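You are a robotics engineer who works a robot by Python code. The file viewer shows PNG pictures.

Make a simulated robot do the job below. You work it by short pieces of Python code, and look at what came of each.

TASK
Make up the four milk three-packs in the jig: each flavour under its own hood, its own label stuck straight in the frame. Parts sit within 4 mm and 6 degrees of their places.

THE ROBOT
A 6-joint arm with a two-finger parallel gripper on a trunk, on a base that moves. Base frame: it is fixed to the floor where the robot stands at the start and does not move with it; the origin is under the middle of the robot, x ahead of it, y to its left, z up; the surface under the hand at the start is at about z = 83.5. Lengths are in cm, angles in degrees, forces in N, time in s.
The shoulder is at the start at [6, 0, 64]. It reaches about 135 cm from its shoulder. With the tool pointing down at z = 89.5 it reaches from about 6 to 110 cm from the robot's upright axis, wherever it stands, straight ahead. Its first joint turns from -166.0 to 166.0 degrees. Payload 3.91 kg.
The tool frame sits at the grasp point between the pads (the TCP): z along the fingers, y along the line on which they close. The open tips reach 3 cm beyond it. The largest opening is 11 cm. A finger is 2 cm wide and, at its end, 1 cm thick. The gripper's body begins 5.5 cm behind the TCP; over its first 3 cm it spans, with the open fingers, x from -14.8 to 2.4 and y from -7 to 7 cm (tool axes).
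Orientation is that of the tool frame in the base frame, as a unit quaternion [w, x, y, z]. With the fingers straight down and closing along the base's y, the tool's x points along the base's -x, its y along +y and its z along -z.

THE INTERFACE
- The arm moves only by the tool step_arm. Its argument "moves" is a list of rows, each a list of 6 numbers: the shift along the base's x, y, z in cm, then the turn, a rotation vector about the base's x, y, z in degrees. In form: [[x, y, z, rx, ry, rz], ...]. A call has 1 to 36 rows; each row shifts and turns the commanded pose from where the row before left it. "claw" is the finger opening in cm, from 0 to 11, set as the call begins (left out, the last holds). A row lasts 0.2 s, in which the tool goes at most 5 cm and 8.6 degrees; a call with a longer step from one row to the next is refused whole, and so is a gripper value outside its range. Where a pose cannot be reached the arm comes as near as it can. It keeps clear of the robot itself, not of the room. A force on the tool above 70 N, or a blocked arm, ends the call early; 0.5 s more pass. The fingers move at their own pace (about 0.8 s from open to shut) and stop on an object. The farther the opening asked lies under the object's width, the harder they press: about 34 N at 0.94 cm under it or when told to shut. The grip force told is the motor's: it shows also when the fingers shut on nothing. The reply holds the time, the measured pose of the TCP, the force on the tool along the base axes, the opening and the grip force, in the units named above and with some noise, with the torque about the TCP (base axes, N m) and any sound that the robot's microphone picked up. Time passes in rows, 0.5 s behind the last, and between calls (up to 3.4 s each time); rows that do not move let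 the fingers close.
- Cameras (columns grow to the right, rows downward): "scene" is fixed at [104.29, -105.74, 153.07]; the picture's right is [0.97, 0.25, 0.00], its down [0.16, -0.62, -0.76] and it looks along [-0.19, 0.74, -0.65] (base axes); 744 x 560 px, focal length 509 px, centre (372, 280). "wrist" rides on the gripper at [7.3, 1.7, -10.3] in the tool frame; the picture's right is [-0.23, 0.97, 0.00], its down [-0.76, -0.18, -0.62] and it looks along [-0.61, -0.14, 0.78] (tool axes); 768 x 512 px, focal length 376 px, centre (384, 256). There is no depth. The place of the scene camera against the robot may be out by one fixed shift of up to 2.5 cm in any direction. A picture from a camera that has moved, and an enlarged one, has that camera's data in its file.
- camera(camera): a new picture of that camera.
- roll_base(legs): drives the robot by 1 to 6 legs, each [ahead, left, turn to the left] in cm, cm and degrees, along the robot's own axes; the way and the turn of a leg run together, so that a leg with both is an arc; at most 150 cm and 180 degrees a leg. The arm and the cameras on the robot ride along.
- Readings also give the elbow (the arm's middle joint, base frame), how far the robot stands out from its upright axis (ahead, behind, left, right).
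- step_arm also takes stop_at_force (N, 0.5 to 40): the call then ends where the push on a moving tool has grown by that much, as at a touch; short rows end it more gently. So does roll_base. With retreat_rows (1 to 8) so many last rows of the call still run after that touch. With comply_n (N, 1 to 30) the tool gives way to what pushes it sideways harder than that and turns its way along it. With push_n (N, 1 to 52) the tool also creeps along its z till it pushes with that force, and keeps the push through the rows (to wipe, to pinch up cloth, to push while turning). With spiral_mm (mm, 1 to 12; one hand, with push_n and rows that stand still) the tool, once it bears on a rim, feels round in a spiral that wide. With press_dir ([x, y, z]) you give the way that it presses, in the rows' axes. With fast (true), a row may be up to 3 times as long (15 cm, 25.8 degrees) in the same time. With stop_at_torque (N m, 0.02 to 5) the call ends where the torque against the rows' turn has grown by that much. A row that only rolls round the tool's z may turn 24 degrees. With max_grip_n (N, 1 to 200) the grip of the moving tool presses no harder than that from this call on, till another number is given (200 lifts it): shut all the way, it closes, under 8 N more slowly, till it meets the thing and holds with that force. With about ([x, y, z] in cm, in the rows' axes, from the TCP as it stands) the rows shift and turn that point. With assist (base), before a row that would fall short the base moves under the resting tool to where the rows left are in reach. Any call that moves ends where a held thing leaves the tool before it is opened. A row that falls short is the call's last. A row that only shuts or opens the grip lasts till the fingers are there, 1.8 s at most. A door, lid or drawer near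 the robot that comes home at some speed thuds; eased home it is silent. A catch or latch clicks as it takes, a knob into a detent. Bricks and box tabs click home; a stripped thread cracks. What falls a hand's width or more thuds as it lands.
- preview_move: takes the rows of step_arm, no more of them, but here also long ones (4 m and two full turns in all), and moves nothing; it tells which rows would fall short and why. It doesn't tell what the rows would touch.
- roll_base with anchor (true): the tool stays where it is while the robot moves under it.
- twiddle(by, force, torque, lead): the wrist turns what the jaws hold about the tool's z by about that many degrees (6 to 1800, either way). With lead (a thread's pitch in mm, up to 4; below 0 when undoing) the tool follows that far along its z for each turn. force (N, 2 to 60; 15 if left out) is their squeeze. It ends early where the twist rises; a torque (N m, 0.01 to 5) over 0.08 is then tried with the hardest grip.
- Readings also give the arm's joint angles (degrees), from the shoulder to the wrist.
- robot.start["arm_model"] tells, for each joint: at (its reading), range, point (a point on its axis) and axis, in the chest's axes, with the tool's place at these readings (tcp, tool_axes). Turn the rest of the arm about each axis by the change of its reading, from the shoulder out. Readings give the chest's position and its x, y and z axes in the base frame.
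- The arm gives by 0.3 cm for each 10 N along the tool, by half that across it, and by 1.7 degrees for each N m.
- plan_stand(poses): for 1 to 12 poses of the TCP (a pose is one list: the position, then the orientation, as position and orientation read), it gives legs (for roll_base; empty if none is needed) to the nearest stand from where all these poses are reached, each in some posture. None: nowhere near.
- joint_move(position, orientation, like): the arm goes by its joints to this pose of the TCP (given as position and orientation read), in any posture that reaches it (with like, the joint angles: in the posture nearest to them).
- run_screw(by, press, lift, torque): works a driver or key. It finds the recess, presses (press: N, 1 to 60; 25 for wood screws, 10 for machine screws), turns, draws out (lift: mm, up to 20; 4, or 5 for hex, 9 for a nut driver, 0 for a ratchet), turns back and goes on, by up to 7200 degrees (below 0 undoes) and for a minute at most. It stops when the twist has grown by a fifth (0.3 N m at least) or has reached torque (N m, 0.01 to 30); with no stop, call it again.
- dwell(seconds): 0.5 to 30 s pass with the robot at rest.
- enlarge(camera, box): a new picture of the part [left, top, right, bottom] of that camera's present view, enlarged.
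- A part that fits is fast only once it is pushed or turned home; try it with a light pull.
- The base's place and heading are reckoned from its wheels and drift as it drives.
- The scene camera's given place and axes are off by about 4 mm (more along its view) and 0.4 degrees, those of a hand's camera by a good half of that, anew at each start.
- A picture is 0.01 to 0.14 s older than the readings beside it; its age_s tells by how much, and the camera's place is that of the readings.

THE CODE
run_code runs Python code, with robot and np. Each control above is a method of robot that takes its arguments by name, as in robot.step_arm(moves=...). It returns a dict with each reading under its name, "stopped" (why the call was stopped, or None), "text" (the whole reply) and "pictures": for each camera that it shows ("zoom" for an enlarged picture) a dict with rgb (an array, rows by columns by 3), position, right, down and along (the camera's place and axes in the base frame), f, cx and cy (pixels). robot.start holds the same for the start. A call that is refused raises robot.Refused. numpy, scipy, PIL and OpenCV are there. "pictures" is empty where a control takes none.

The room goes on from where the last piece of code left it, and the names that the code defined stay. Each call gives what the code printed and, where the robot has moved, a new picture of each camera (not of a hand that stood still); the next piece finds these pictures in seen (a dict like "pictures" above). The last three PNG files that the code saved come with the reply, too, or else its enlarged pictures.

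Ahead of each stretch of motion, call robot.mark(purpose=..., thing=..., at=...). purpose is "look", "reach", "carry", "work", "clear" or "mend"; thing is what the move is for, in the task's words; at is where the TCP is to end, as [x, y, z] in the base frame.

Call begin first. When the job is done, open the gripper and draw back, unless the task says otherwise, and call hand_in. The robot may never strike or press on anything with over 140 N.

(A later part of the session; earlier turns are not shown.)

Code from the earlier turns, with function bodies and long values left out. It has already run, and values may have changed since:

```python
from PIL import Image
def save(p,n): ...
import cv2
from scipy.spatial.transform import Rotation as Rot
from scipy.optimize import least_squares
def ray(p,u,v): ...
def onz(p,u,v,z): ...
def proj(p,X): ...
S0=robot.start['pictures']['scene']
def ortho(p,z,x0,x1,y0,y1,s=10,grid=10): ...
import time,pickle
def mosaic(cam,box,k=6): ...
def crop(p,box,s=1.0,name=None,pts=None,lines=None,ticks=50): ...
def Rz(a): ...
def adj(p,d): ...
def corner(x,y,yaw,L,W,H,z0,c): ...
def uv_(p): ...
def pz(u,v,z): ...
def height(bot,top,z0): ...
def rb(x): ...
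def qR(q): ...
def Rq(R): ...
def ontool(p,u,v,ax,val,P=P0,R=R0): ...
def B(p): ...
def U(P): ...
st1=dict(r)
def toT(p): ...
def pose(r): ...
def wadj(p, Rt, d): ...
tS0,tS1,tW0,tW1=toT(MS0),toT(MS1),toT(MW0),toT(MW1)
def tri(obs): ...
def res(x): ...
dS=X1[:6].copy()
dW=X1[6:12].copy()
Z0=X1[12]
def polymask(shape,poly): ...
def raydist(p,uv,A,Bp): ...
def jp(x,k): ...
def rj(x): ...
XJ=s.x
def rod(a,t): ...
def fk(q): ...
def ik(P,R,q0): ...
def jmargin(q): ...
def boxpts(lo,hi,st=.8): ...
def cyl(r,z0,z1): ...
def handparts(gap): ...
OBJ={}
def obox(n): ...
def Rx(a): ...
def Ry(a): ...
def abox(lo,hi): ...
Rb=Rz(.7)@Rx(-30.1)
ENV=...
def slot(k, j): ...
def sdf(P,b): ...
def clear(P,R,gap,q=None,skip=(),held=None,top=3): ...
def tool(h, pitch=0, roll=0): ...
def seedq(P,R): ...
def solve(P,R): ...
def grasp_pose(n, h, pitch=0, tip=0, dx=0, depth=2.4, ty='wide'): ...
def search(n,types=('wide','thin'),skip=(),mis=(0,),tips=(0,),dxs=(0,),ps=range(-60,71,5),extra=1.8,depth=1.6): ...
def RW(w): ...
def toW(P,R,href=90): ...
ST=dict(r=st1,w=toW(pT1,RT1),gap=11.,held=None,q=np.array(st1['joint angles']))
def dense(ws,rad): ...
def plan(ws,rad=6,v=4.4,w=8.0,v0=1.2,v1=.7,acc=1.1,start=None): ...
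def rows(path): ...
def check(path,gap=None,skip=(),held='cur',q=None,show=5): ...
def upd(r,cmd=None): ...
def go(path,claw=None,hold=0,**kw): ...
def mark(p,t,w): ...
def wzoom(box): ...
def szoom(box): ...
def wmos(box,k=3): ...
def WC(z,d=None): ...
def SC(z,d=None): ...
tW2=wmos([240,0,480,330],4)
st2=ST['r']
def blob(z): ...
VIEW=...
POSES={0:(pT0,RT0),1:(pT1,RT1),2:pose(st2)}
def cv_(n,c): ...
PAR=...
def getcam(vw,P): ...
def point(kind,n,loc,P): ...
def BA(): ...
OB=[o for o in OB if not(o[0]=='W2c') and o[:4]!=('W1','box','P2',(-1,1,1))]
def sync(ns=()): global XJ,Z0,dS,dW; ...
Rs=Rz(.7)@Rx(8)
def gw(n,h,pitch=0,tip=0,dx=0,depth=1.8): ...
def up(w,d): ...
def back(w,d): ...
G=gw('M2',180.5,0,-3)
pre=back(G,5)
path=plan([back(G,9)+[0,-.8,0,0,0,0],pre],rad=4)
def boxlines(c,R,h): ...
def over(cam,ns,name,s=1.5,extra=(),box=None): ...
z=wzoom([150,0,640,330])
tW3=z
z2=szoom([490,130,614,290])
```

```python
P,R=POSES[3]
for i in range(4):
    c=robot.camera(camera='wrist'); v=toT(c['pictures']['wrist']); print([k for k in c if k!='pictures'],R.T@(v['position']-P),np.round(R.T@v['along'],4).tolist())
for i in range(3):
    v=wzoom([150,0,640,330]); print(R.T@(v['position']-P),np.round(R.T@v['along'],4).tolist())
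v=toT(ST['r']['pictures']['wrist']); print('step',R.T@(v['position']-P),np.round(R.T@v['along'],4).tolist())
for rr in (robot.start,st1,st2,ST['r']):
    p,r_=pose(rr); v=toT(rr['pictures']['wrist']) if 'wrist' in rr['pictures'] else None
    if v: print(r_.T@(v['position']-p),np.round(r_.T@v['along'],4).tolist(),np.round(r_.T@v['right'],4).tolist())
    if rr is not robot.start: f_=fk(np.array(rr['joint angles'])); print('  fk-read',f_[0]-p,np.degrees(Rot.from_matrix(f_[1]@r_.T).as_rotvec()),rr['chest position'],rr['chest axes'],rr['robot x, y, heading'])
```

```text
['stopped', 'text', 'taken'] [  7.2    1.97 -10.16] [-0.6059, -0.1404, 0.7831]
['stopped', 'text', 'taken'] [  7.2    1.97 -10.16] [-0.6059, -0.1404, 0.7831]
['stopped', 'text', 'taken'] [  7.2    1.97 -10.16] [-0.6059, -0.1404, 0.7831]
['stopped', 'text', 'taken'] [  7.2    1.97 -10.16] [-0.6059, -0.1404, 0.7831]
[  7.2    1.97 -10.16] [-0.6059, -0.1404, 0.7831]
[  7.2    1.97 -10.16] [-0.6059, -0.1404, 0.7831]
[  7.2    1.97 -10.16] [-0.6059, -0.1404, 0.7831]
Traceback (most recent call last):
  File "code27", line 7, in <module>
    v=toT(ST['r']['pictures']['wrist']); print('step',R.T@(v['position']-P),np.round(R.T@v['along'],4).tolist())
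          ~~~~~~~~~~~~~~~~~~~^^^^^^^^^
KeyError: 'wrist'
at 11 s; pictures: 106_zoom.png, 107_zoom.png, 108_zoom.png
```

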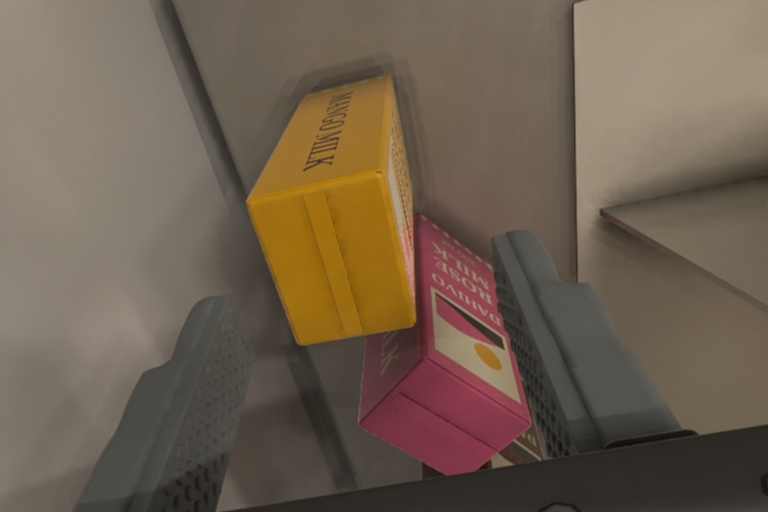

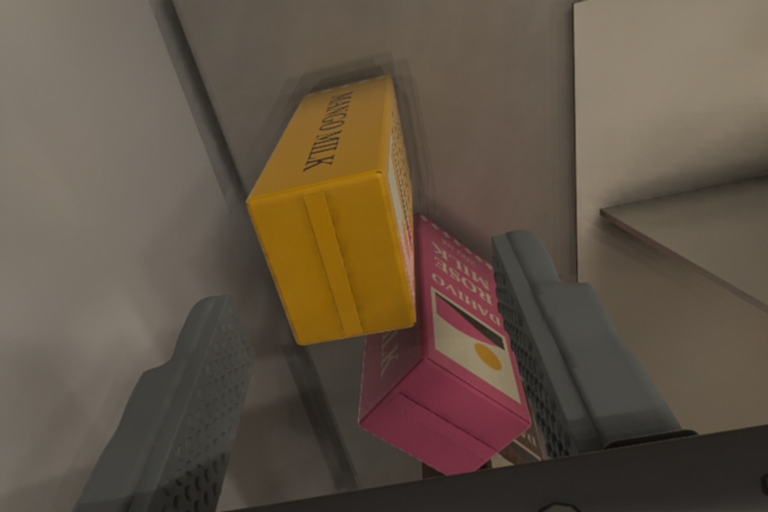

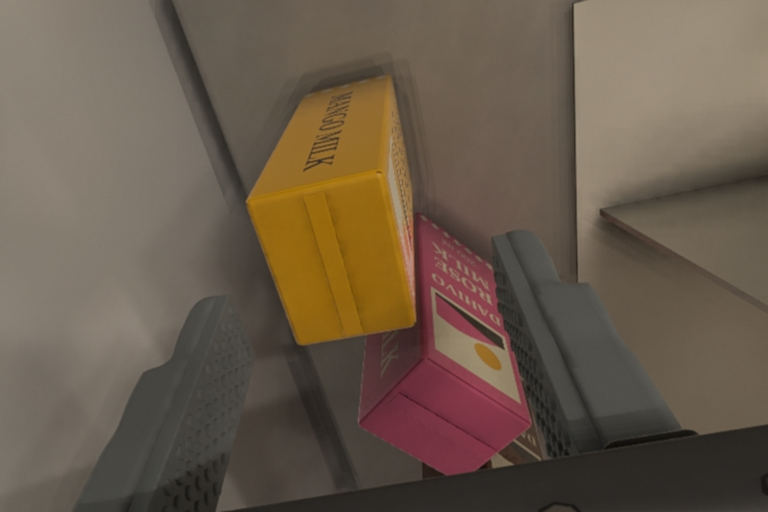

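```python
for rr,v in ((robot.start,tW0),(st1,tW1),(st2,tW2),(ST['r'],tW3)):
    p,r_=pose(rr)
    print('cam-nominal (table axes)',v['position']-p-r_@[7.3,1.7,-10.3],np.round(r_.T@v['along'],4).tolist(),np.round(r_.T@v['right'],4).tolist())
    f_=fk(np.array(rr['joint angles'])); print('  fk-read',f_[0]-p,np.degrees(Rot.from_matrix(f_[1]@r_.T).as_rotvec()),'chest',U(rr['chest position']),rr['chest axes'][2],'base',uv_(rr['robot x, y, heading'][:2]),rr['robot x, y, heading'][2], 'elbow',f_[2][3]-U(rr['elbow']))
```

```text
cam-nominal (table axes) [0.12 0.18 0.08] [-0.6078, -0.1423, 0.7814] [-0.228, 0.9736, -0.0001]
  fk-read [52.6  -7.07  0.16] [ 0.11 -0.06 47.88] chest [ 4.54  4.   63.87] [0.0017, 0.0002, 1.0] base [ 0.13 -0.1 ] -0.0 elbow [ 94.58 -16.44  -0.01]
cam-nominal (table axes) [ 0.07 -0.11 -0.12] [-0.6066, -0.1418, 0.7823] [-0.2281, 0.9736, -0.0003]
  fk-read [ 0.04 -0.19  0.02] [ 0.12 -0.05 -0.02] chest [ 90.79 -10.44  63.93] [0.0009, 0.0014, 1.0] base [ 91.04 -16.35] 48.0 elbow [ 0.24 -0.04 -0.01]
cam-nominal (table axes) [-0.02  0.21 -0.16] [-0.6069, -0.1417, 0.782] [-0.2278, 0.9737, -0.0004]
  fk-read [-0.08 -0.45  0.3 ] [0.12 0.03 0.1 ] chest [ 90.77 -10.28  64.01] [0.0028, 0.0029, 1.0] base [ 91.04 -16.36] 48.0 elbow [-0.1   0.06  0.28]
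cam-nominal (table axes) [-0.1  -0.26 -0.15] [-0.6059, -0.1404, 0.7831] [-0.2263, 0.974, -0.0005]
  fk-read [-0.1  -0.61  0.27] [ 0.2  -0.14 -0.03] chest [ 90.78 -10.27  64.01] [0.003, 0.0031, 1.0] base [ 91.04 -16.36] 48.0 elbow [-0.17 -0.05 -0.08]
at 11 s; pictures: none, as the robot has not moved
```

```python
MNT=np.array([7.3,1.7,-10.2])
def fixpos(z,P,R): z['position']=P+R@MNT; z['Rt']=R; z['Pt']=P; return z
for k,(ty,p,i) in VIEW.items():
    if ty!='s': fixpos(p,*POSES[i])
def wzoom(box): return fixpos(toT(robot.enlarge(camera='wrist',box=box)['pictures']['zoom']),*pose(ST['r']))
def wmos(box,k=3): return fixpos(toT(mosaic('wrist',box,k)),*pose(ST['r']))
PAR['dW']=np.zeros(6)
for k in POSES: PAR['p%d'%k]=np.zeros(6)
BA(); print([PAR['p%d'%k] for k in POSES])
sync([k[1:] for k in PAR if k[0]=='o' and k!='old'])
for n in OBJ: print(n,np.array(OBJ[n]))
print([onz(getcam('W2',PAR),*q,Z0) for q in ((57,5),(42,5),(300,670),(284,675))],PAR['fbtop'])
over(getcam('W3',PAR),['M2','R2'],'a.png',s=1.2)
```

```text
dS [-1.99 -0.04 -0.27  0.22  0.12  0.33] sd [0.17 0.15 0.13 0.04 0.04 0.1 ]
dW [-0.25  0.04  0.16  0.07 -0.19  0.15] sd [0.04 0.02 0.05 0.06 0.08 0.11]
z0 [83.46] sd [0.09]
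cd [ 4.71  3.72 11.77] sd [0.02 0.01 0.03]
hd [12.24  5.56  3.82  8.56  4.33] sd [0.04 0.03 0.02 0.03 0.02]
jig [76.47 23.13  1.09  9.51 12.86  6.09  2.64  0.53 84.21  0.52] sd [0.07 0.06 0.1  0.03 0.03 0.03 0.03 0.04 0.09 0.03]
screw [ 2.27  2.54  4.62 -6.37] sd [0.03 0.01 0.02 0.05]
rms 0.8245474900663204 [(('W3', 'box', 'R2', (-1, -1, 1)), np.float64(4.3)), (('W3', 'box', 'M2', (1, -1, 0)), np.float64(4.2)), (('S0', 'jig', 3, 3), np.float64(3.2)), (('S0', 'jig', 1, 6), np.float64(2.9)), (('S0', 'jig', 2, 3), np.float64(2.8)), (('W3', 'box', 'M2', (-1, -1, 1)), np.float64(2.8))]
[array([-0.  , -0.  ,  0.02, -0.03, -0.04,  0.  ]), array([ 0.01,  0.  , -0.08, -0.1 , -0.02, -0.04]), array([ 0.04,  0.06,  0.02, -0.02,  0.01,  0.  ]), array([-0.07, -0.09,  0.  , -0.04,  0.09,  0.03])]
hM [ 47.52  22.01 108.82  83.46]
hR [110.08  19.54  89.94  83.46]
hP [120.71  18.53  93.03  83.46]
hC [107.18  63.83  92.81  83.46]
R1 [ 49.24  37.11 131.22  83.46]
P1 [102.08  22.09 117.29  83.46]
C1 [102.27  32.66 108.49  83.46]
M1 [103.36  39.18  -6.02  83.46]
P2 [111.86  35.86  82.98  83.46]
C2 [113.53  29.8  -11.46  83.46]
P3 [121.53  33.23  77.09  83.46]
R2 [87.38 63.49 41.4  83.46]
M2 [93.92 65.63  0.17 83.46]
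M3 [115.37  66.41 114.2   83.46]
C3 [80.36 62.35 37.37 83.46]
R3 [ 69.13  63.52 127.99  83.46]
[array([101.03,  71.41,  83.46]), array([101.1 ,  71.76,  83.46]), array([83.73, 71.39, 83.46]), array([83.68, 71.92, 83.46])] [ 97.15  52.32 109.95]
at 11 s; pictures: a.png
```

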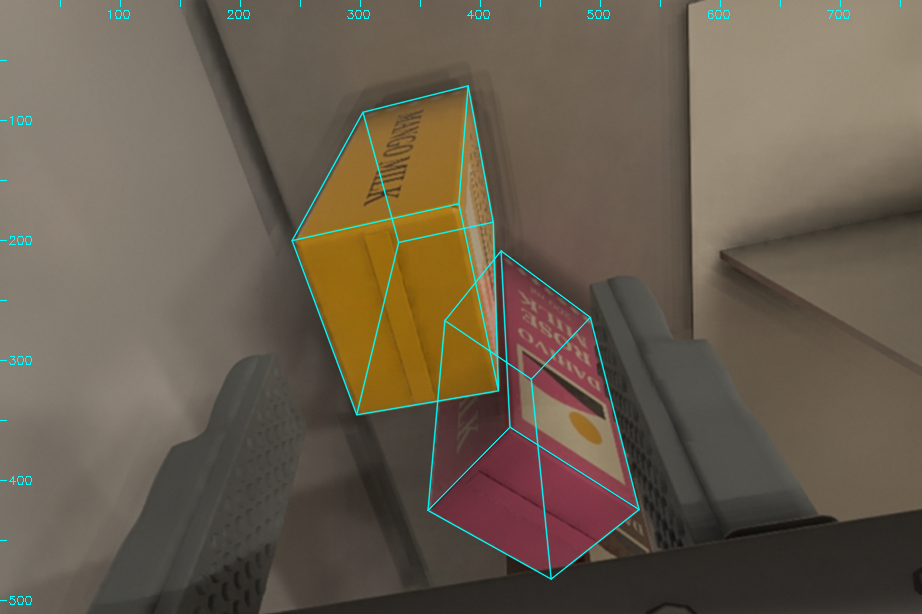

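```python
G=gw('M2',180.4,0,-3); G[0]-=.1
path=plan([G],v=2); check(path,skip=('M2',))
r=go(path)
if not r['stopped']:
    r=robot.step_arm(moves=[[0]*6],claw=0,max_grip_n=15); upd(r,ST['w'])
```

```text
rows 4 joint margin 33 dq/row 2 q [  2.  15.   0.  84.   0.  78. -93.] [(0.89, 'wall', 'rail', 4), (2.46, 'board', 'fore', 4), (2.97, 'R2', 'fing', 4), (5.05, 'C3', 'copper', 4), (6.23, 'table', 'upper', 4)]
t 12.6 at [ 93.93  64.92  95.07 180.26   0.38  -2.92] err [ 0.11 -0.1  -0.07 -0.14  0.38  0.08] F [-0.12  0.43 -0.3 ] T [-0.01 -0.01  0.04] gap 6.38 0.0 stop None {"joints allow a turn about the tool's z of": [260.0, -80.0]}
t 14.5 at [ 93.91  64.89  95.08 180.37   0.12  -2.9 ] err [ 0.09 -0.12 -0.06 -0.03  0.12  0.1 ] F [-0.56  0.03 -0.1 ] T [-0.02 -0.03 -0.03] gap 3.79 13.9 stop None {'mean force': [0.01, 0.23, 0.03], "joints allow a turn about the tool's z of": [260.0, -80.0]}
at 14 s; pictures: scene, wrist
```

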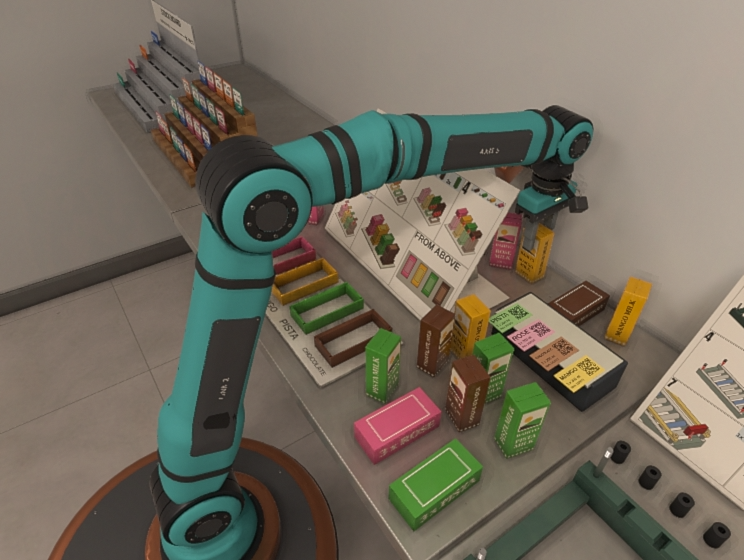

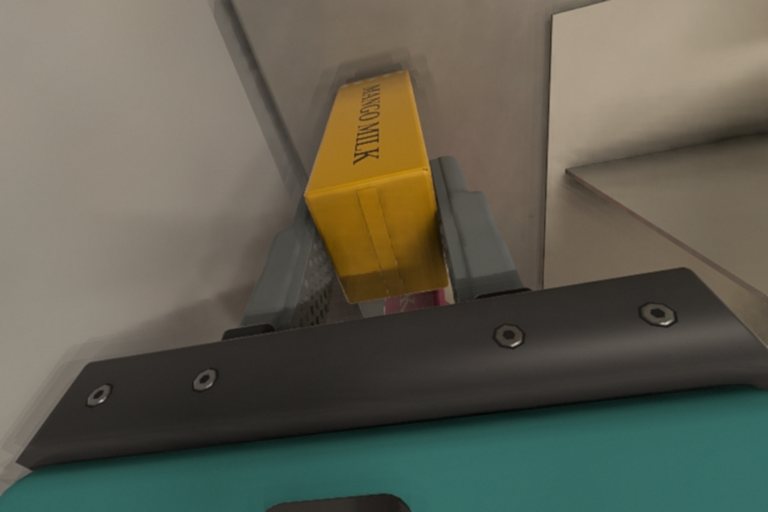

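```python
CW,CT,CHt=4.78,3.79,11.8
def take(n,aligned=None):
    c,Ro,h=obox(n); w=ST['w']; P=ST['m'][:3]; R=RW(w)
    Rn=Rz(w[3])@Rx(w[5])                     # the jaws square the part to themselves
    k=np.round((OBJ[n][2]-w[3])/90); Ro=Rn@Rz(90*k)
    ch=R.T@(np.array([c[0],c[1],c[2]+abs(np.sin(np.radians(w[5])))*2])-P); ch[1]=0
    ST['hc']=ch; ST['hR']=R.T@Ro; ST['hh']=h; ST['hn']=n; ST['held']=ch+boxpts(-h,h,1.)@ST['hR'].T; ST['gap']=ST['r']['finger_gap']; del OBJ[n]; print('in hand',ch)
def heldbox(w=None):
    P,R=pose(ST['r']) if w is None else (w[:3],RW(w)); return P+R@ST['hc'],R@ST['hR'],ST['hh']
def place_w(bottom,h,pitch=0,tip=0):
    w=np.r_[0,0,0,h,pitch,tip].astype(float); c,R,hh=heldbox(w); w[:3]=np.array(bottom)-(c-R[:,2]*hh[2]); return w
take('M2')
PW=place_w(slot(1,3.87),180+XJ[2]); hov=up(PW,4.2); print(PW)
path=plan([back(ST['w'],8),[90,60,126,181,0,0],[76,36,124,181,0,0],up(hov,6),hov],rad=[4,10,12,4]); check(path,skip=('table',),show=7)
mark('carry','mango milk carton',PW); r=go(path)
```

```text
in hand [0.01 0.   5.65]
[ 71.62  26.9   95.76 181.09   0.     0.  ]
rows 22 joint margin 3 dq/row 6 q [-27. -17.   0. 113.   0.  84. -64.] [(0.56, 'R2', 'held', 4), (0.93, 'wall', 'rail', 1), (1.54, 'pk1', 'held', 22), (3.13, 'board', 'fore', 1), (4.36, 'pk0', 'held', 22), (4.36, 'pk2', 'held', 22), (5.9, 'C3', 'copper', 1)]
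t 19.3 at [ 71.68  26.87 100.06 181.04  -0.04   0.11] err [ 0.06 -0.03  0.1  -0.05 -0.04  0.11] F [ 0.09  0.35 -1.6 ] T [-0.01 -0.01 -0.02] gap 3.79 14.8 stop None {"joints allow a turn about the tool's z of": [230.0, -100.0]}
at 19 s; pictures: scene, wrist
```

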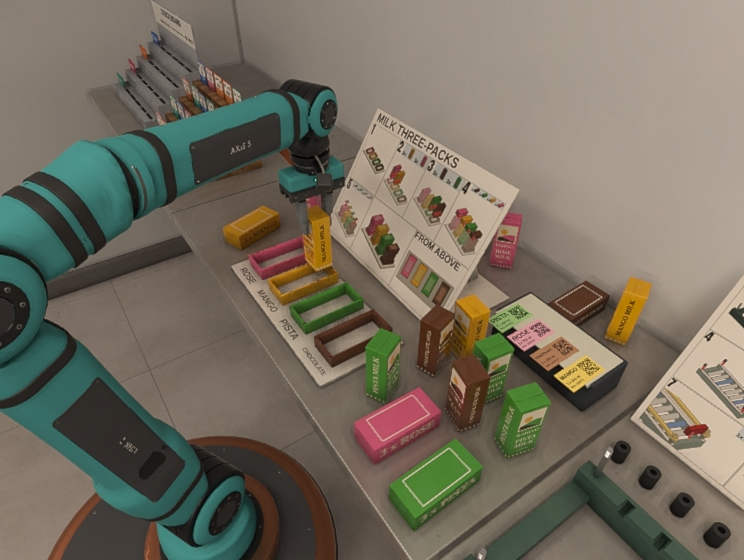

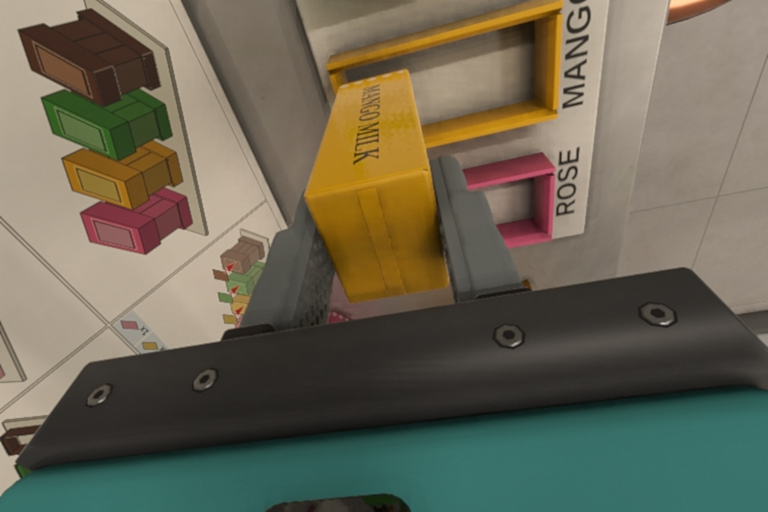

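```python
def pocketlines(k,x=None):
    x=XJ if x is None else x; p=jp(x,k); L=[p[[0,1]],p[[1,2]],p[[2,3]],p[[3,0]]]
    W_,L_=x[5]/2-x[7],x[4]/2-x[9]; c=slot(k,0); f=[c+Rz(x[2])@(a*W_,b*L_,0) for a,b in ((-1,-1),(-1,1),(1,1),(1,-1))]
    return L+[np.array([f[i],f[(i+1)%4]]) for i in range(4)]
zw=wzoom([280,0,610,220]); over(WC(zw),[heldbox()],'a.png',extra=pocketlines(1)+pocketlines(0))
zs=szoom([250,195,384,310]); over(SC(zs),[heldbox()],'b.png',extra=pocketlines(1))
```

```text
at 19 s; pictures: a.png, b.png
```

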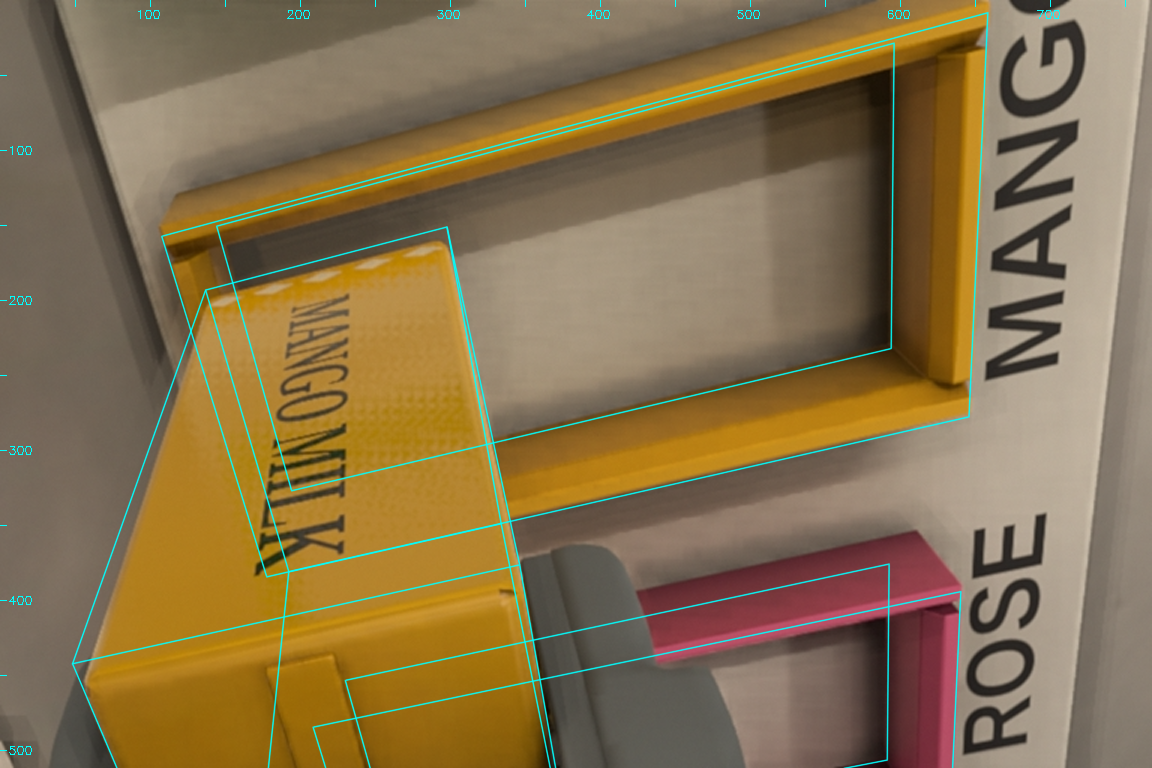

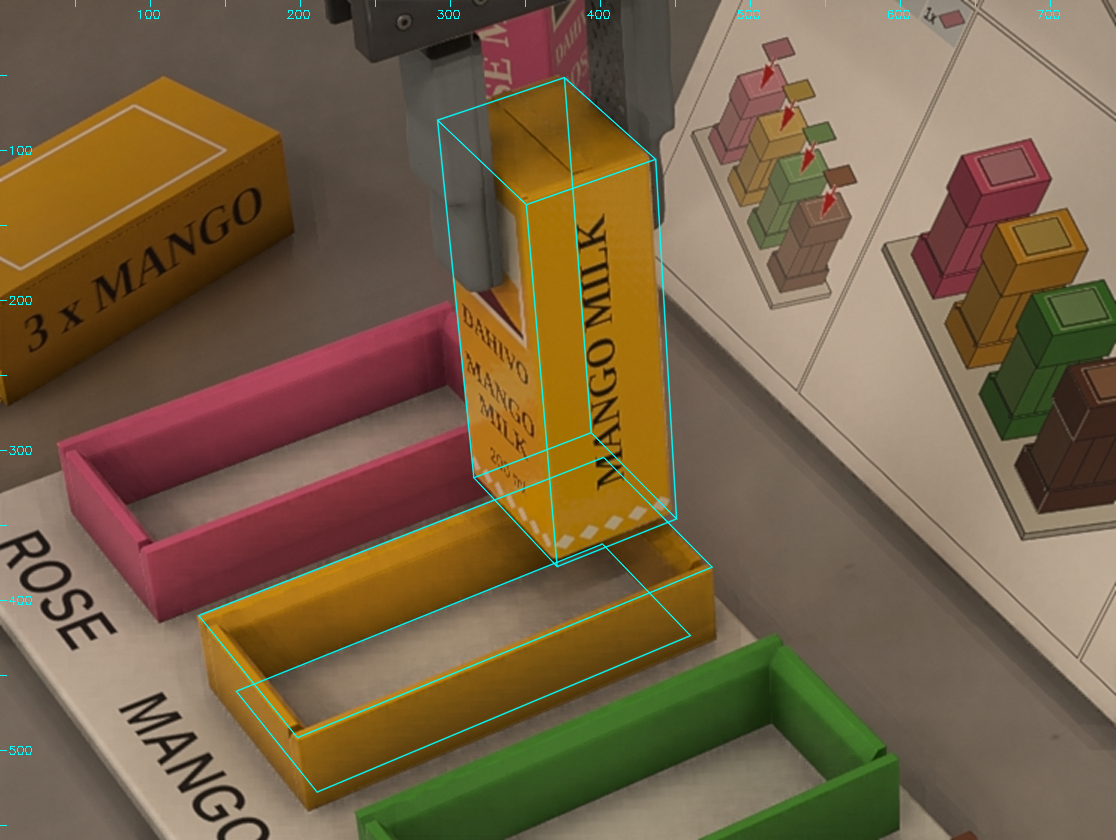

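```python
from scipy.ndimage import map_coordinates,gaussian_filter1d
def handboxes(r=None):
    r=ST['r'] if r is None else r; P,R=pose(r); g=r['finger_gap']/2; L=[]
    for lo,hi in (((-1,g,-5.6),(1,g+1.5,3)),((-1,-g-1.5,-5.6),(1,-g,3)),((-2.4,-5.7,-10.5),(2.4,5.7,-5.5)),((-15,-5.5,-14),(-8.5,2.5,-5.3)),((-4,-4,-22),(4,4,-10.5))):
        c,_,h=abox(lo,hi); L.append((P+R@c,R,h))
    return L
def hidden(o,X,boxes,infl=.12):
    m=np.zeros(len(X),bool)
    for c,R,h in boxes:
        a=(o-c)@R; d=(X-o)@R; d=np.where(np.abs(d)<1e-9,1e-9,d); t1=(-h-infl-a)/d; t2=(h+infl-a)/d
        tn=np.minimum(t1,t2).max(1); tf=np.maximum(t1,t2).min(1); m|=(tn<tf)&(tn<1)&(tn>0)
    return m
def boxsamples(cam,b,rb,allvis=False,skipbottom=False):
    c,R,h=b; o=(cam['position']-c)@R; L=[];E=[];M=[]
    for ax in range(3):
        i,j=[k for k in range(3) if k!=ax]
        for si in(-1,1):
            for sj in(-1,1):
                vi,vj=si*o[i]>h[i],sj*o[j]>h[j]
                if not(vi!=vj or (allvis and vi and vj)): continue
                if skipbottom and j==2 and sj<0: continue
                for t in np.linspace(-1,1,max(6,int(h[ax]*3)))*(h[ax]-.45):
                    p=np.zeros(3);p[ax]=t;p[i]=si*(h[i]-rb);p[j]=sj*(h[j]-rb);e=np.eye(3)[ax]
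                    m=np.cross(e,p-o);m/=np.linalg.norm(m); m*=np.sign(m[i]*si+m[j]*sj)
                    L.append(p+rb*m);E.append(e)
    return np.array(L),np.array(E)
def lab(cam):
    if 'lab' not in cam: cam['lab']=cv2.cvtColor(np.asarray(cam['rgb']).astype('float32')/255,cv2.COLOR_RGB2Lab)*[.7,1,1]
    return cam['lab']
def findedges(cam,X,E,rng,ridge=False,thr=2.5):
    uv=proj(cam,X); t=proj(cam,X+.05*E)-uv; t/=np.linalg.norm(t,axis=1)[:,None]; n=np.c_[-t[:,1],t[:,0]]
    ppc=cam['f']/((X-cam['position'])@cam['along']); im=lab(cam); out=np.full(len(X),np.nan)
    for k in range(len(X)):
        w=rng*ppc[k]+4; s=np.arange(-w,w+.1,.5); tt=np.linspace(-1,1,7)*max(2,.12*ppc[k])
        G=uv[k]+s[:,None,None]*n[k]+tt[None,:,None]*t[k]-.5
        if G.min()<2 or G[...,0].max()>im.shape[1]-3 or G[...,1].max()>im.shape[0]-3: continue
        pr=np.stack([map_coordinates(im[...,c],[G[...,1],G[...,0]],order=1).mean(1) for c in range(3)],1)
        if ridge: sg=max(2,.05*ppc[k]*2); g=-gaussian_filter1d(pr[:,0],sg,order=2,mode='nearest')*sg*sg*3
        else: g=np.linalg.norm(gaussian_filter1d(pr,2.,axis=0,order=1,mode='nearest'),axis=1)*8
        i=6+np.argmax((g*np.exp(-.5*(s/w/1.1)**2))[6:-6])
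        if g[i]<thr or g[i]<g[i-1] or g[i]<g[i+1]: continue
        out[k]=s[i]+.25*(g[i-1]-g[i+1])/(g[i-1]-2*g[i]+g[i+1])
    ok=~np.isnan(out); return ok,uv+np.nan_to_num(out)[:,None]*n,n,ppc
def fitbox(cams,b,sig,rb=.15,occ=(),rngs=(.35,.2,.12),name=None,allvis=False,marks=None,s=1.,quiet=False,skipbottom=False):
    # sig: prior sd of shift (box axes, cm) and turn (box axes, deg); marks: (points,dirs) of bright lines in box axes
    sig=np.array(sig,float); x=np.zeros(6)
    def bx(x): return b[0]+b[1]@x[:3],b[1]@Rot.from_rotvec(np.radians(x[3:])).as_matrix(),b[2]
    for rng in rngs:
        D=[]; c,R,h=bx(x)
        for cam in cams:
            sets=[(boxsamples(cam,(c,R,h),rb,allvis,skipbottom),False)]+([(marks,True)] if marks is not None else [])
            for (L,E),ridge in sets:
                if len(L)==0: continue
                X=c+L@R.T; v=~hidden(cam['position'],X,occ); L,E,X=L[v],E[v],X[v]
                if len(L)==0: continue
                ok,uv,n,ppc=findedges(cam,X,E@R.T,rng,ridge); D.append((cam,L[ok],uv[ok],n[ok],ppc[ok]))
        def rs(x):
            c,R,h=bx(x); return np.concatenate([((proj(cam,c+L@R.T)-uv)*n).sum(1)/ppc/.03 for cam,L,uv,n,ppc in D if len(L)]+[x/sig])
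        s_=least_squares(rs,x,loss='cauchy' if rng<.3 else 'soft_l1'); x=s_.x
    if not quiet: print('fit',x,'n',[len(d[1]) for d in D],'med mm %.2f'%(np.median(np.abs(s_.fun[:-6]))*.3),'inl %.2f'%np.mean(np.abs(s_.fun[:-6])<2))
    if name:
        ims=[crop(cam,[0,0,*cam['rgb'].shape[1::-1]],s,None,pts=np.concatenate([d[2] for d in D if d[0] is cam]+[np.zeros((0,2))]),lines=[proj(cam,l) for l in boxlines(*bx(x))],ticks=0) for cam in cams]
        Hm=max(i.shape[0] for i in ims); Image.fromarray(np.hstack([np.pad(i,((0,Hm-i.shape[0]),(0,0),(0,0))) for i in ims])).save(name)
    return bx(x)
def zoomon(cam,b,pad=1.0):
    full=WC(fixpos(toT(robot.camera(camera='wrist')['pictures']['wrist']),*pose(ST['r']))) if cam=='wrist' else SC(toT(S0))
    uv=proj(full,np.concatenate(boxlines(b[0],b[1],b[2]+pad))); Wd,Ht=(768,512) if cam=='wrist' else (744,560)
    lo=np.clip(uv.min(0),0,[Wd-20,Ht-20]); hi=np.clip(uv.max(0),20,[Wd,Ht]); box=[int(lo[0]),int(lo[1]),int(hi[0]),int(hi[1])]
    return WC(wzoom(box)) if cam=='wrist' else SC(szoom(box))
def others(skip=()): return [obox(n) for n in OBJ if n not in skip]+[ENV['board']]
hb=heldbox(); cw=zoomon('wrist',hb); cs=zoomon('scene',hb)
for cams in ([cw],[cs],[cw,cs]):
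    b2=fitbox(cams,hb,[.3,.1,.2,.5,1.5,.5],occ=handboxes(),name='a.png'); print(b2[0]-b2[1][:,2]*b2[2][2]-slot(1,3.87))
```

```text
fit [-0.12  0.02  0.06  0.18 -0.38 -0.05] n [45] med mm 0.06 inl 1.00
[-0.02 -0.01  4.36]
fit [-0.19 -0.    0.05 -0.   -0.66 -0.62] n [44] med mm 0.07 inl 1.00
[-0.06 -0.06  4.35]
fit [-0.14  0.    0.08  0.11 -0.54  0.31] n [43, 41] med mm 0.14 inl 0.94
[-0.02 -0.04  4.38]
at 19 s; pictures: a.png
```

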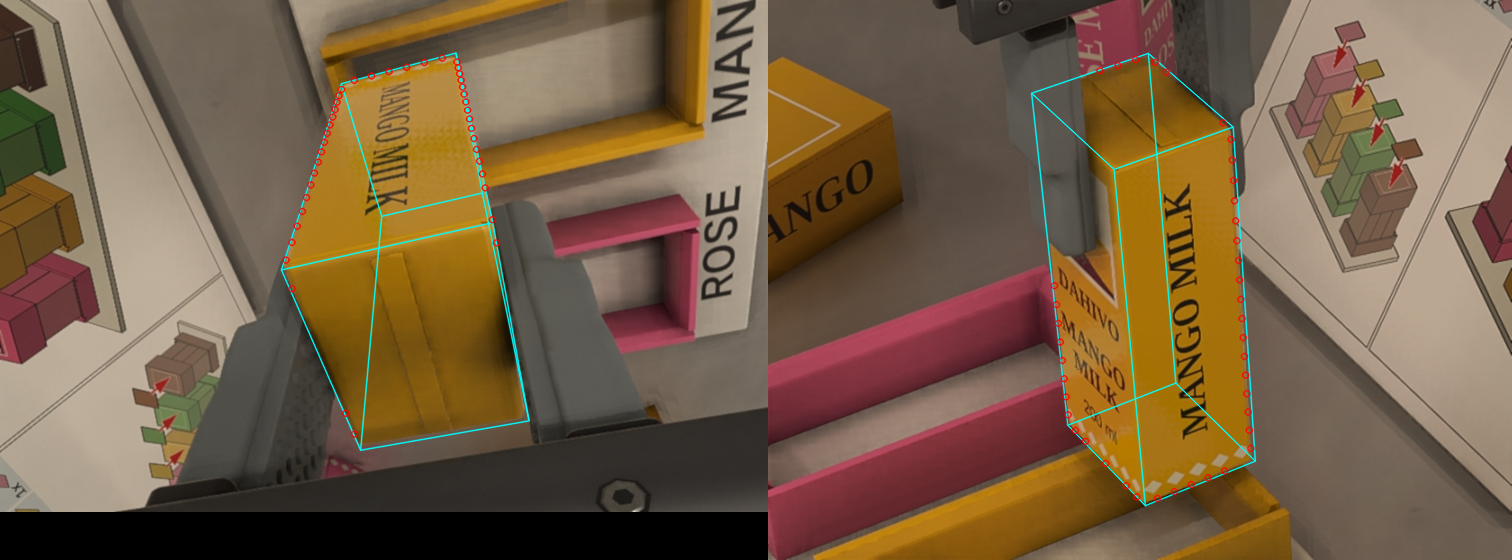

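```python
def sethand(b):
    P,R=pose(ST['r']); ST['hc']=R.T@(b[0]-P); ST['hR']=R.T@b[1]; ST['held']=ST['hc']+boxpts(-b[2],b[2],1.)@ST['hR'].T
def foot(b): return b[0]-b[1][:,2]*b[2][2]
sethand(b2)
d=slot(1,3.87)-foot(b2); w=ST['w']+np.r_[d,0,0,0]; w[2]-=.08
r=go(plan([w],v=1.2,v1=.3),stop_at_force=5)
print(foot(heldbox())-slot(1,3.87))
```

```text
t 21.9 at [ 71.54  26.95  95.7  180.93  -0.44   0.2 ] err None F [ 1.71 -1.15 -2.7 ] T [-0.04 -0.17  0.04] gap 3.79 14.2 stop stopped in row 5: the force on the tool changed by as much as was asked; the commanded pose now lies on the row's line, as far along as the tool got {"joints allow a turn about the tool's z of": [230.0, -100.0], 'stopped in row 5': "the force on the tool changed by as much as was asked; the commanded pose now lies on the row's line, as far along as the tool got"}
[-0.07  0.02  0.02]
at 22 s; pictures: scene, wrist
```

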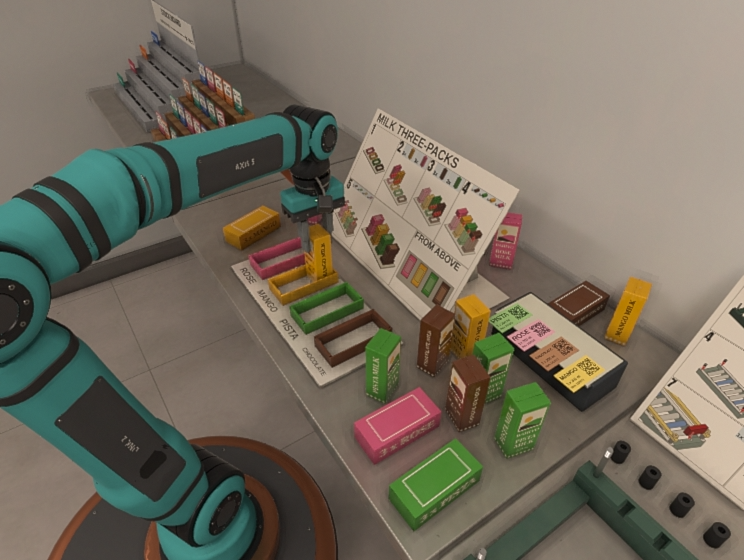

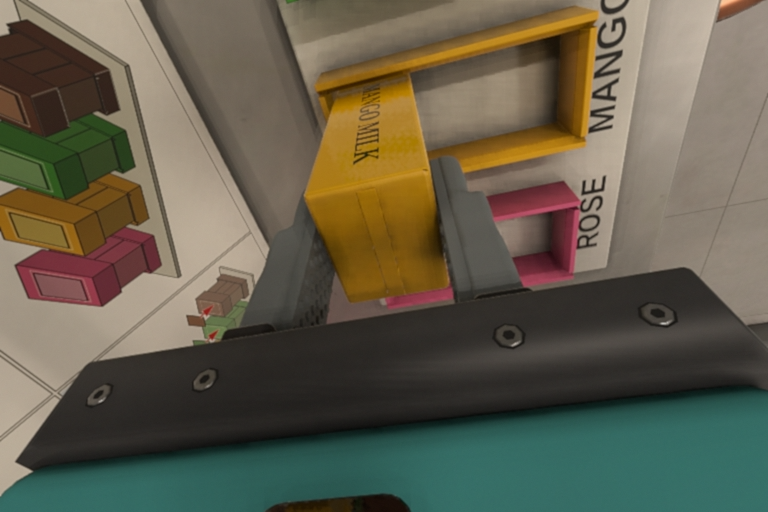

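```python
def drop(n=None):
    b=heldbox(); f=foot(b); n=n or ST['hn']; OBJ[n]=[f[0],f[1],np.degrees(np.arctan2(b[1][1,0],b[1][0,0])),f[2]]; ST['held']=None
drop(); OBJ['M2'][3]=XJ[8]
ENV['wall']=(np.array([100,81.45,120.]),Rz(.5),np.array([200,10,100.]))
for m,p,tp,dx in ((0,-25,0,.4),(0,-30,-2,.4),(4,-25,-2,.4),(4,-25,0,.4),(0,-25,-2,.4),(0,-20,-2,.4),(0,-25,-3,.0)):
    G=gw('M3',OBJ['M3'][2]+90+m,p,tp,dx,1.8); q,ok=solve(G[:3],RW(G)); print(m,p,tp,dx,clear(G[:3],RW(G),6.3,q,skip=('M3',),top=3),clear(G[:3],RW(G),6.3,q,skip=[k for k in list(ENV)+list(OBJ) if k!='M3'],top=1),clear(G[:3],RW(G),0,q,skip=('M3',),top=1))
```

```text
0 -25 0 0.4 [(0.46, 'wall', 'rail'), (3.38, 'disp', 'copper'), (4.25, 'board', 'fore')] [(0.76, 'M3', 'fing')] [(0.46, 'wall', 'rail')]
0 -30 -2 0.4 [(1.23, 'wall', 'fing'), (2.05, 'disp', 'copper'), (3.09, 'board', 'fore')] [(0.35, 'M3', 'fing')] [(1.29, 'wall', 'rail')]
4 -25 -2 0.4 [(1.26, 'wall', 'rail'), (2.72, 'disp', 'copper'), (4.85, 'board', 'fore')] [(0.26, 'M3', 'fing')] [(1.26, 'wall', 'rail')]
4 -25 0 0.4 [(0.72, 'wall', 'rail'), (2.88, 'disp', 'copper'), (4.45, 'board', 'fore')] [(0.63, 'M3', 'fing')] [(0.72, 'wall', 'rail')]
0 -25 -2 0.4 [(1.03, 'wall', 'rail'), (3.12, 'disp', 'copper'), (4.55, 'board', 'fore')] [(0.35, 'M3', 'fing')] [(1.03, 'wall', 'rail')]
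0 -20 -2 0.4 [(0.76, 'wall', 'rail'), (4.39, 'disp', 'copper'), (5.78, 'hC', 'fing')] [(0.35, 'M3', 'fing')] [(0.76, 'wall', 'rail')]
0 -25 -3 0.0 [(1.15, 'wall', 'rail'), (2.94, 'disp', 'copper'), (4.97, 'board', 'fore')] [(0.15, 'M3', 'fing')] [(1.15, 'wall', 'rail')]
at 22 s; pictures: none, as the robot has not moved
```

```python
def check(path,gap=None,skip=(),held='cur',q=None,show=5,need=None):
    q=ST['q'] if q is None else q; worst={}; jm=99; gap=ST['gap'] if gap is None else gap; held=ST['held'] if isinstance(held,str) else held
    pp=np.array([a+(b-a)*t for a,b in zip(path[:-1],path[1:]) for t in (.5,1)]); dqm=0
    for i,w in enumerate(pp):
        q2,ok=ik(w[:3],RW(w),q); dqm=max(dqm,np.abs(q2-q).max()*2); q=q2; jm=min(jm,jmargin(q) if ok else -99)
        for c in clear(w[:3],RW(w),gap,q,skip,held,8):
            if c[1] not in worst or c[0]<worst[c[1]][0]: worst[c[1]]=(c[0],c[1],c[2],i//2+1)
    W_=sorted(worst.values()); print('rows',len(path)-1,'joint margin %.0f'%jm,'dq/row %.0f'%dqm,'q',np.round(q),W_[:show])
    if need is not None: assert W_[0][0]>=need and jm>0,'too close'
    return q
def release(path,claw):
    r=robot.step_arm(moves=[[0.]*6]*2+rows(path),claw=float(claw)); ST['gap']=claw; upd(r,None if (r['stopped'] or 'cut short' in r) else path[-1]); return r
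G=gw('M3',OBJ['M3'][2]+92,-28,-1,.3,1.8); pre=back(G,5.5)
path=plan([up(ST['w'],8),[102,40,111,192,-10,0],back(G,12)+[0,-1,2,0,0,0],pre],rad=[4,12,6]); check(path,gap=6.4,need=.6)
mark('reach','mango milk carton',G); r=release(path,6.4)
def look(n,name='a.png',sig=(.3,.3,.03,.05,.05,2),cams=('wrist','scene'),**kw):
    b=obox(n); C=[zoomon(c,b) for c in cams]; occ=handboxes()+others((n,))
    if n[0]=='h': kw=dict(dict(rb=0.01,allvis=True,marks=FRAME),**kw)
    b2=fitbox(C,b,sig,occ=occ,name=name,**kw); f=foot(b2); OBJ[n]=[f[0],f[1],np.degrees(np.arctan2(b2[1][1,0],b2[1][0,0])),f[2]]; print(n,np.array(OBJ[n])); return b2
look('M3'); look('M2',name='b.png',cams=('scene',)); print(np.array(OBJ['M2'])[:2]-slot(1,3.87)[:2])
```

```text
rows 20 joint margin 24 dq/row 6 q [  10.   12.    0.   86.  -24.   66. -120.] [(-0.34, 'board', 'copper', 14), (1.28, 'M2', 'fing', 1), (2.01, 'M3', 'fing', 20), (2.19, 'wall', 'rail', 20), (4.79, 'strutR', 'copper', 15)]
Traceback (most recent call last):
  File "code36", line 15, in <module>
    path=plan([up(ST['w'],8),[102,40,111,192,-10,0],back(G,12)+[0,-1,2,0,0,0],pre],rad=[4,12,6]); check(path,gap=6.4,need=.6)
                                                                                                  ~~~~~^^^^^^^^^^^^^^^^^^^^^^
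  File "code36", line 10, in check
    if need is not None: assert W_[0][0]>=need and jm>0,'too close'
                                ^^^^^^^^^^^^^^^^^^^^^^^
AssertionError: too close
at 22 s; pictures: none, as the robot has not moved
```

```python
def look(n,name='a.png',sig=(.3,.3,.03,.05,.05,2),cams=('wrist','scene'),**kw):
    b=obox(n); C=[zoomon(c,b) for c in cams]; occ=handboxes()+others((n,))
    if n[0]=='h': kw=dict(dict(rb=0.01,allvis=True,marks=FRAME),**kw)
    b2=fitbox(C,b,sig,occ=occ,name=name,**kw); f=foot(b2); OBJ[n]=[f[0],f[1],np.degrees(np.arctan2(b2[1][1,0],b2[1][0,0])),f[2]]; print(n,np.array(OBJ[n])); return b2
path=plan([up(ST['w'],9),[110,38,110,205,-12,0],back(G,10)+[3,-1,2,0,0,0],pre],rad=[4,12,5]); check(path,gap=6.4,need=1.2)
mark('reach','mango milk carton',G); r=release(path,6.4)
look('M3'); look('M2',name='b.png',cams=('scene',)); print(np.array(OBJ['M2'])[:2]-slot(1,3.87)[:2])
```

```text
rows 21 joint margin 24 dq/row 8 q [  10.   12.    0.   86.  -24.   66. -120.] [(-0.28, 'board', 'copper', 16), (1.28, 'M2', 'fing', 1), (2.01, 'M3', 'fing', 21), (2.19, 'wall', 'rail', 21), (5.79, 'R2', 'copper', 21)]
Traceback (most recent call last):
  File "code37", line 6, in <module>
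    path=plan([up(ST['w'],9),[110,38,110,205,-12,0],back(G,10)+[3,-1,2,0,0,0],pre],rad=[4,12,5]); check(path,gap=6.4,need=1.2)
                                                                                                  ~~~~~^^^^^^^^^^^^^^^^^^^^^^^
  File "code36", line 10, in check
    if need is not None: assert W_[0][0]>=need and jm>0,'too close'
                                ^^^^^^^^^^^^^^^^^^^^^^^
AssertionError: too close
at 22 s; pictures: none, as the robot has not moved
```

```python
pre=G+[-.3,-.7,5,0,0,0]
path=plan([up(ST['w'],9),[112,38,107,203,-15,0],pre+[2,-3,3,0,2,0],pre],rad=[4,12,4]); check(path,gap=6.4,need=1.2)
mark('reach','mango milk carton',G); r=release(path,6.4)
look('M3'); look('M2',name='b.png',cams=('scene',)); print(np.array(OBJ['M2'])[:2]-slot(1,3.87)[:2])
```

```text
rows 21 joint margin 25 dq/row 7 q [  12.   13.    0.   85.  -23.   65. -121.] [(-0.2, 'board', 'copper', 16), (1.28, 'M2', 'fing', 1), (1.64, 'M3', 'fing', 21), (1.69, 'wall', 'rail', 21), (6.67, 'pk1', 'fing', 1)]
Traceback (most recent call last):
  File "code38", line 3, in <module>
    path=plan([up(ST['w'],9),[112,38,107,203,-15,0],pre+[2,-3,3,0,2,0],pre],rad=[4,12,4]); check(path,gap=6.4,need=1.2)
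                                                                                           ~~~~~^^^^^^^^^^^^^^^^^^^^^^^
  File "code36", line 10, in check
    if need is not None: assert W_[0][0]>=need and jm>0,'too close'
                                ^^^^^^^^^^^^^^^^^^^^^^^
AssertionError: too close
at 22 s; pictures: none, as the robot has not moved
```

```python
def optpath(ws,freeidx,rad,gap=None,want=2.5,skip=(),iters=160,seed=0,scale=(2,2,2,8,3,0)):
    rng=np.random.default_rng(seed); ws=[np.array(w,float) for w in ws]; gap=ST['gap'] if gap is None else gap
    hp=np.concatenate(list(handparts(gap).values())+([ST['held']] if ST['held'] is not None else []))[::3]
    bx=[b for n,b in ENV.items() if n not in skip]+[obox(n) for n in OBJ if n not in skip]
    def cost(ws):
        p=plan(ws,rad=rad,v=3.,w=7,v0=2.,v1=2.); q=ST['q']; A=[]; pen=0
        for w in p:
            R=RW(w); q,ok=ik(w[:3],R,q); pen+=(not ok)*50+max(0,4-jmargin(q))*2; pts=fk(q)[2]; e=(pts[4]-pts[5])/np.linalg.norm(pts[4]-pts[5])
            A.append(np.r_[w[:3]+hp@R.T,pts[5]+np.outer(np.arange(0,38,3),e)])
        A=np.array(A); rad_=np.r_[np.zeros(len(hp)),5.8,np.full(12,4.8)]; flat=A.reshape(-1,3)
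        for b in bx:
            near=np.linalg.norm(np.maximum(np.abs((p[:,:3]-b[0])@b[1])-b[2],0),axis=1)<36
            if not near.any(): continue
            d=(sdf(A[near].reshape(-1,3),b).reshape(near.sum(),-1)-rad_).min(1); pen+=np.sum(np.maximum(0,want-d)**2)*3
        dd=np.diff(p,axis=0); L=np.linalg.norm(dd[:,:3],axis=1).sum()+np.linalg.norm(dd[:,3:],axis=1).sum()*.08
        return L+pen
    best=cost(ws); sc=1.
    for it in range(iters):
        w2=[w.copy() for w in ws]; i=freeidx[rng.integers(len(freeidx))]; w2[i]+=rng.normal(size=6)*np.array(scale)*sc*(rng.random(6)<.6)
        c=cost(w2)
        if c<best: best,ws=c,w2; sc=min(1.5,sc*1.2)
        else: sc=max(.35,sc*.97)
    print('vias',[np.round(ws[i],1) for i in freeidx],round(best,1)); return plan(ws,rad=rad)
t=time.time()
path=optpath([up(ST['w'],9),[114,38,107,215,-15,0],pre+[3,-5,3,15,2,0],pre],[1,2],[4,12,5],gap=6.4); print(time.time()-t); check(path,gap=6.4,need=1.2)
mark('reach','mango milk carton',G); r=release(path,6.4)
look('M3'); look('M2',name='b.png',cams=('scene',)); print(np.array(OBJ['M2'])[:2]-slot(1,3.87)[:2])
```

```text
vias [array([109.8,  45.4, 103. , 231.1, -20.4,   0. ]), array([117. ,  60.5, 103.1, 224.9, -22.4,  -1. ])] 90.7
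23.94170308113098
rows 21 joint margin 20 dq/row 10 q [  12.   13.    0.   85.  -23.   65. -121.] [(1.28, 'M2', 'fing', 1), (1.64, 'M3', 'fing', 21), (1.69, 'wall', 'rail', 21), (1.73, 'board', 'copper', 17), (3.55, 'strutR', 'fing', 9)]
t 27.1 at [114.42  64.95 100.05 206.42 -27.64  -1.12] err [ 0.25 -0.1   0.09  0.22  0.36 -0.12] F [0.72 0.25 0.8 ] T [-0.02  0.01 -0.02] gap 6.4 0.1 stop None {"joints allow a turn about the tool's z of": [290.0, -50.0]}
fit [-0.   -0.03 -0.04  0.02 -0.01 -0.54] n [60, 53] med mm 0.07 inl 1.00
M3 [115.39  66.42 113.66  83.42]
fit [-0.07 -0.05  0.01 -0.02 -0.01 -0.61] n [48] med mm 0.06 inl 0.98
M2 [71.49 26.87  0.63 84.22]
[-0.14 -0.03]
at 27 s; pictures: scene, wrist, a.png, b.png
```

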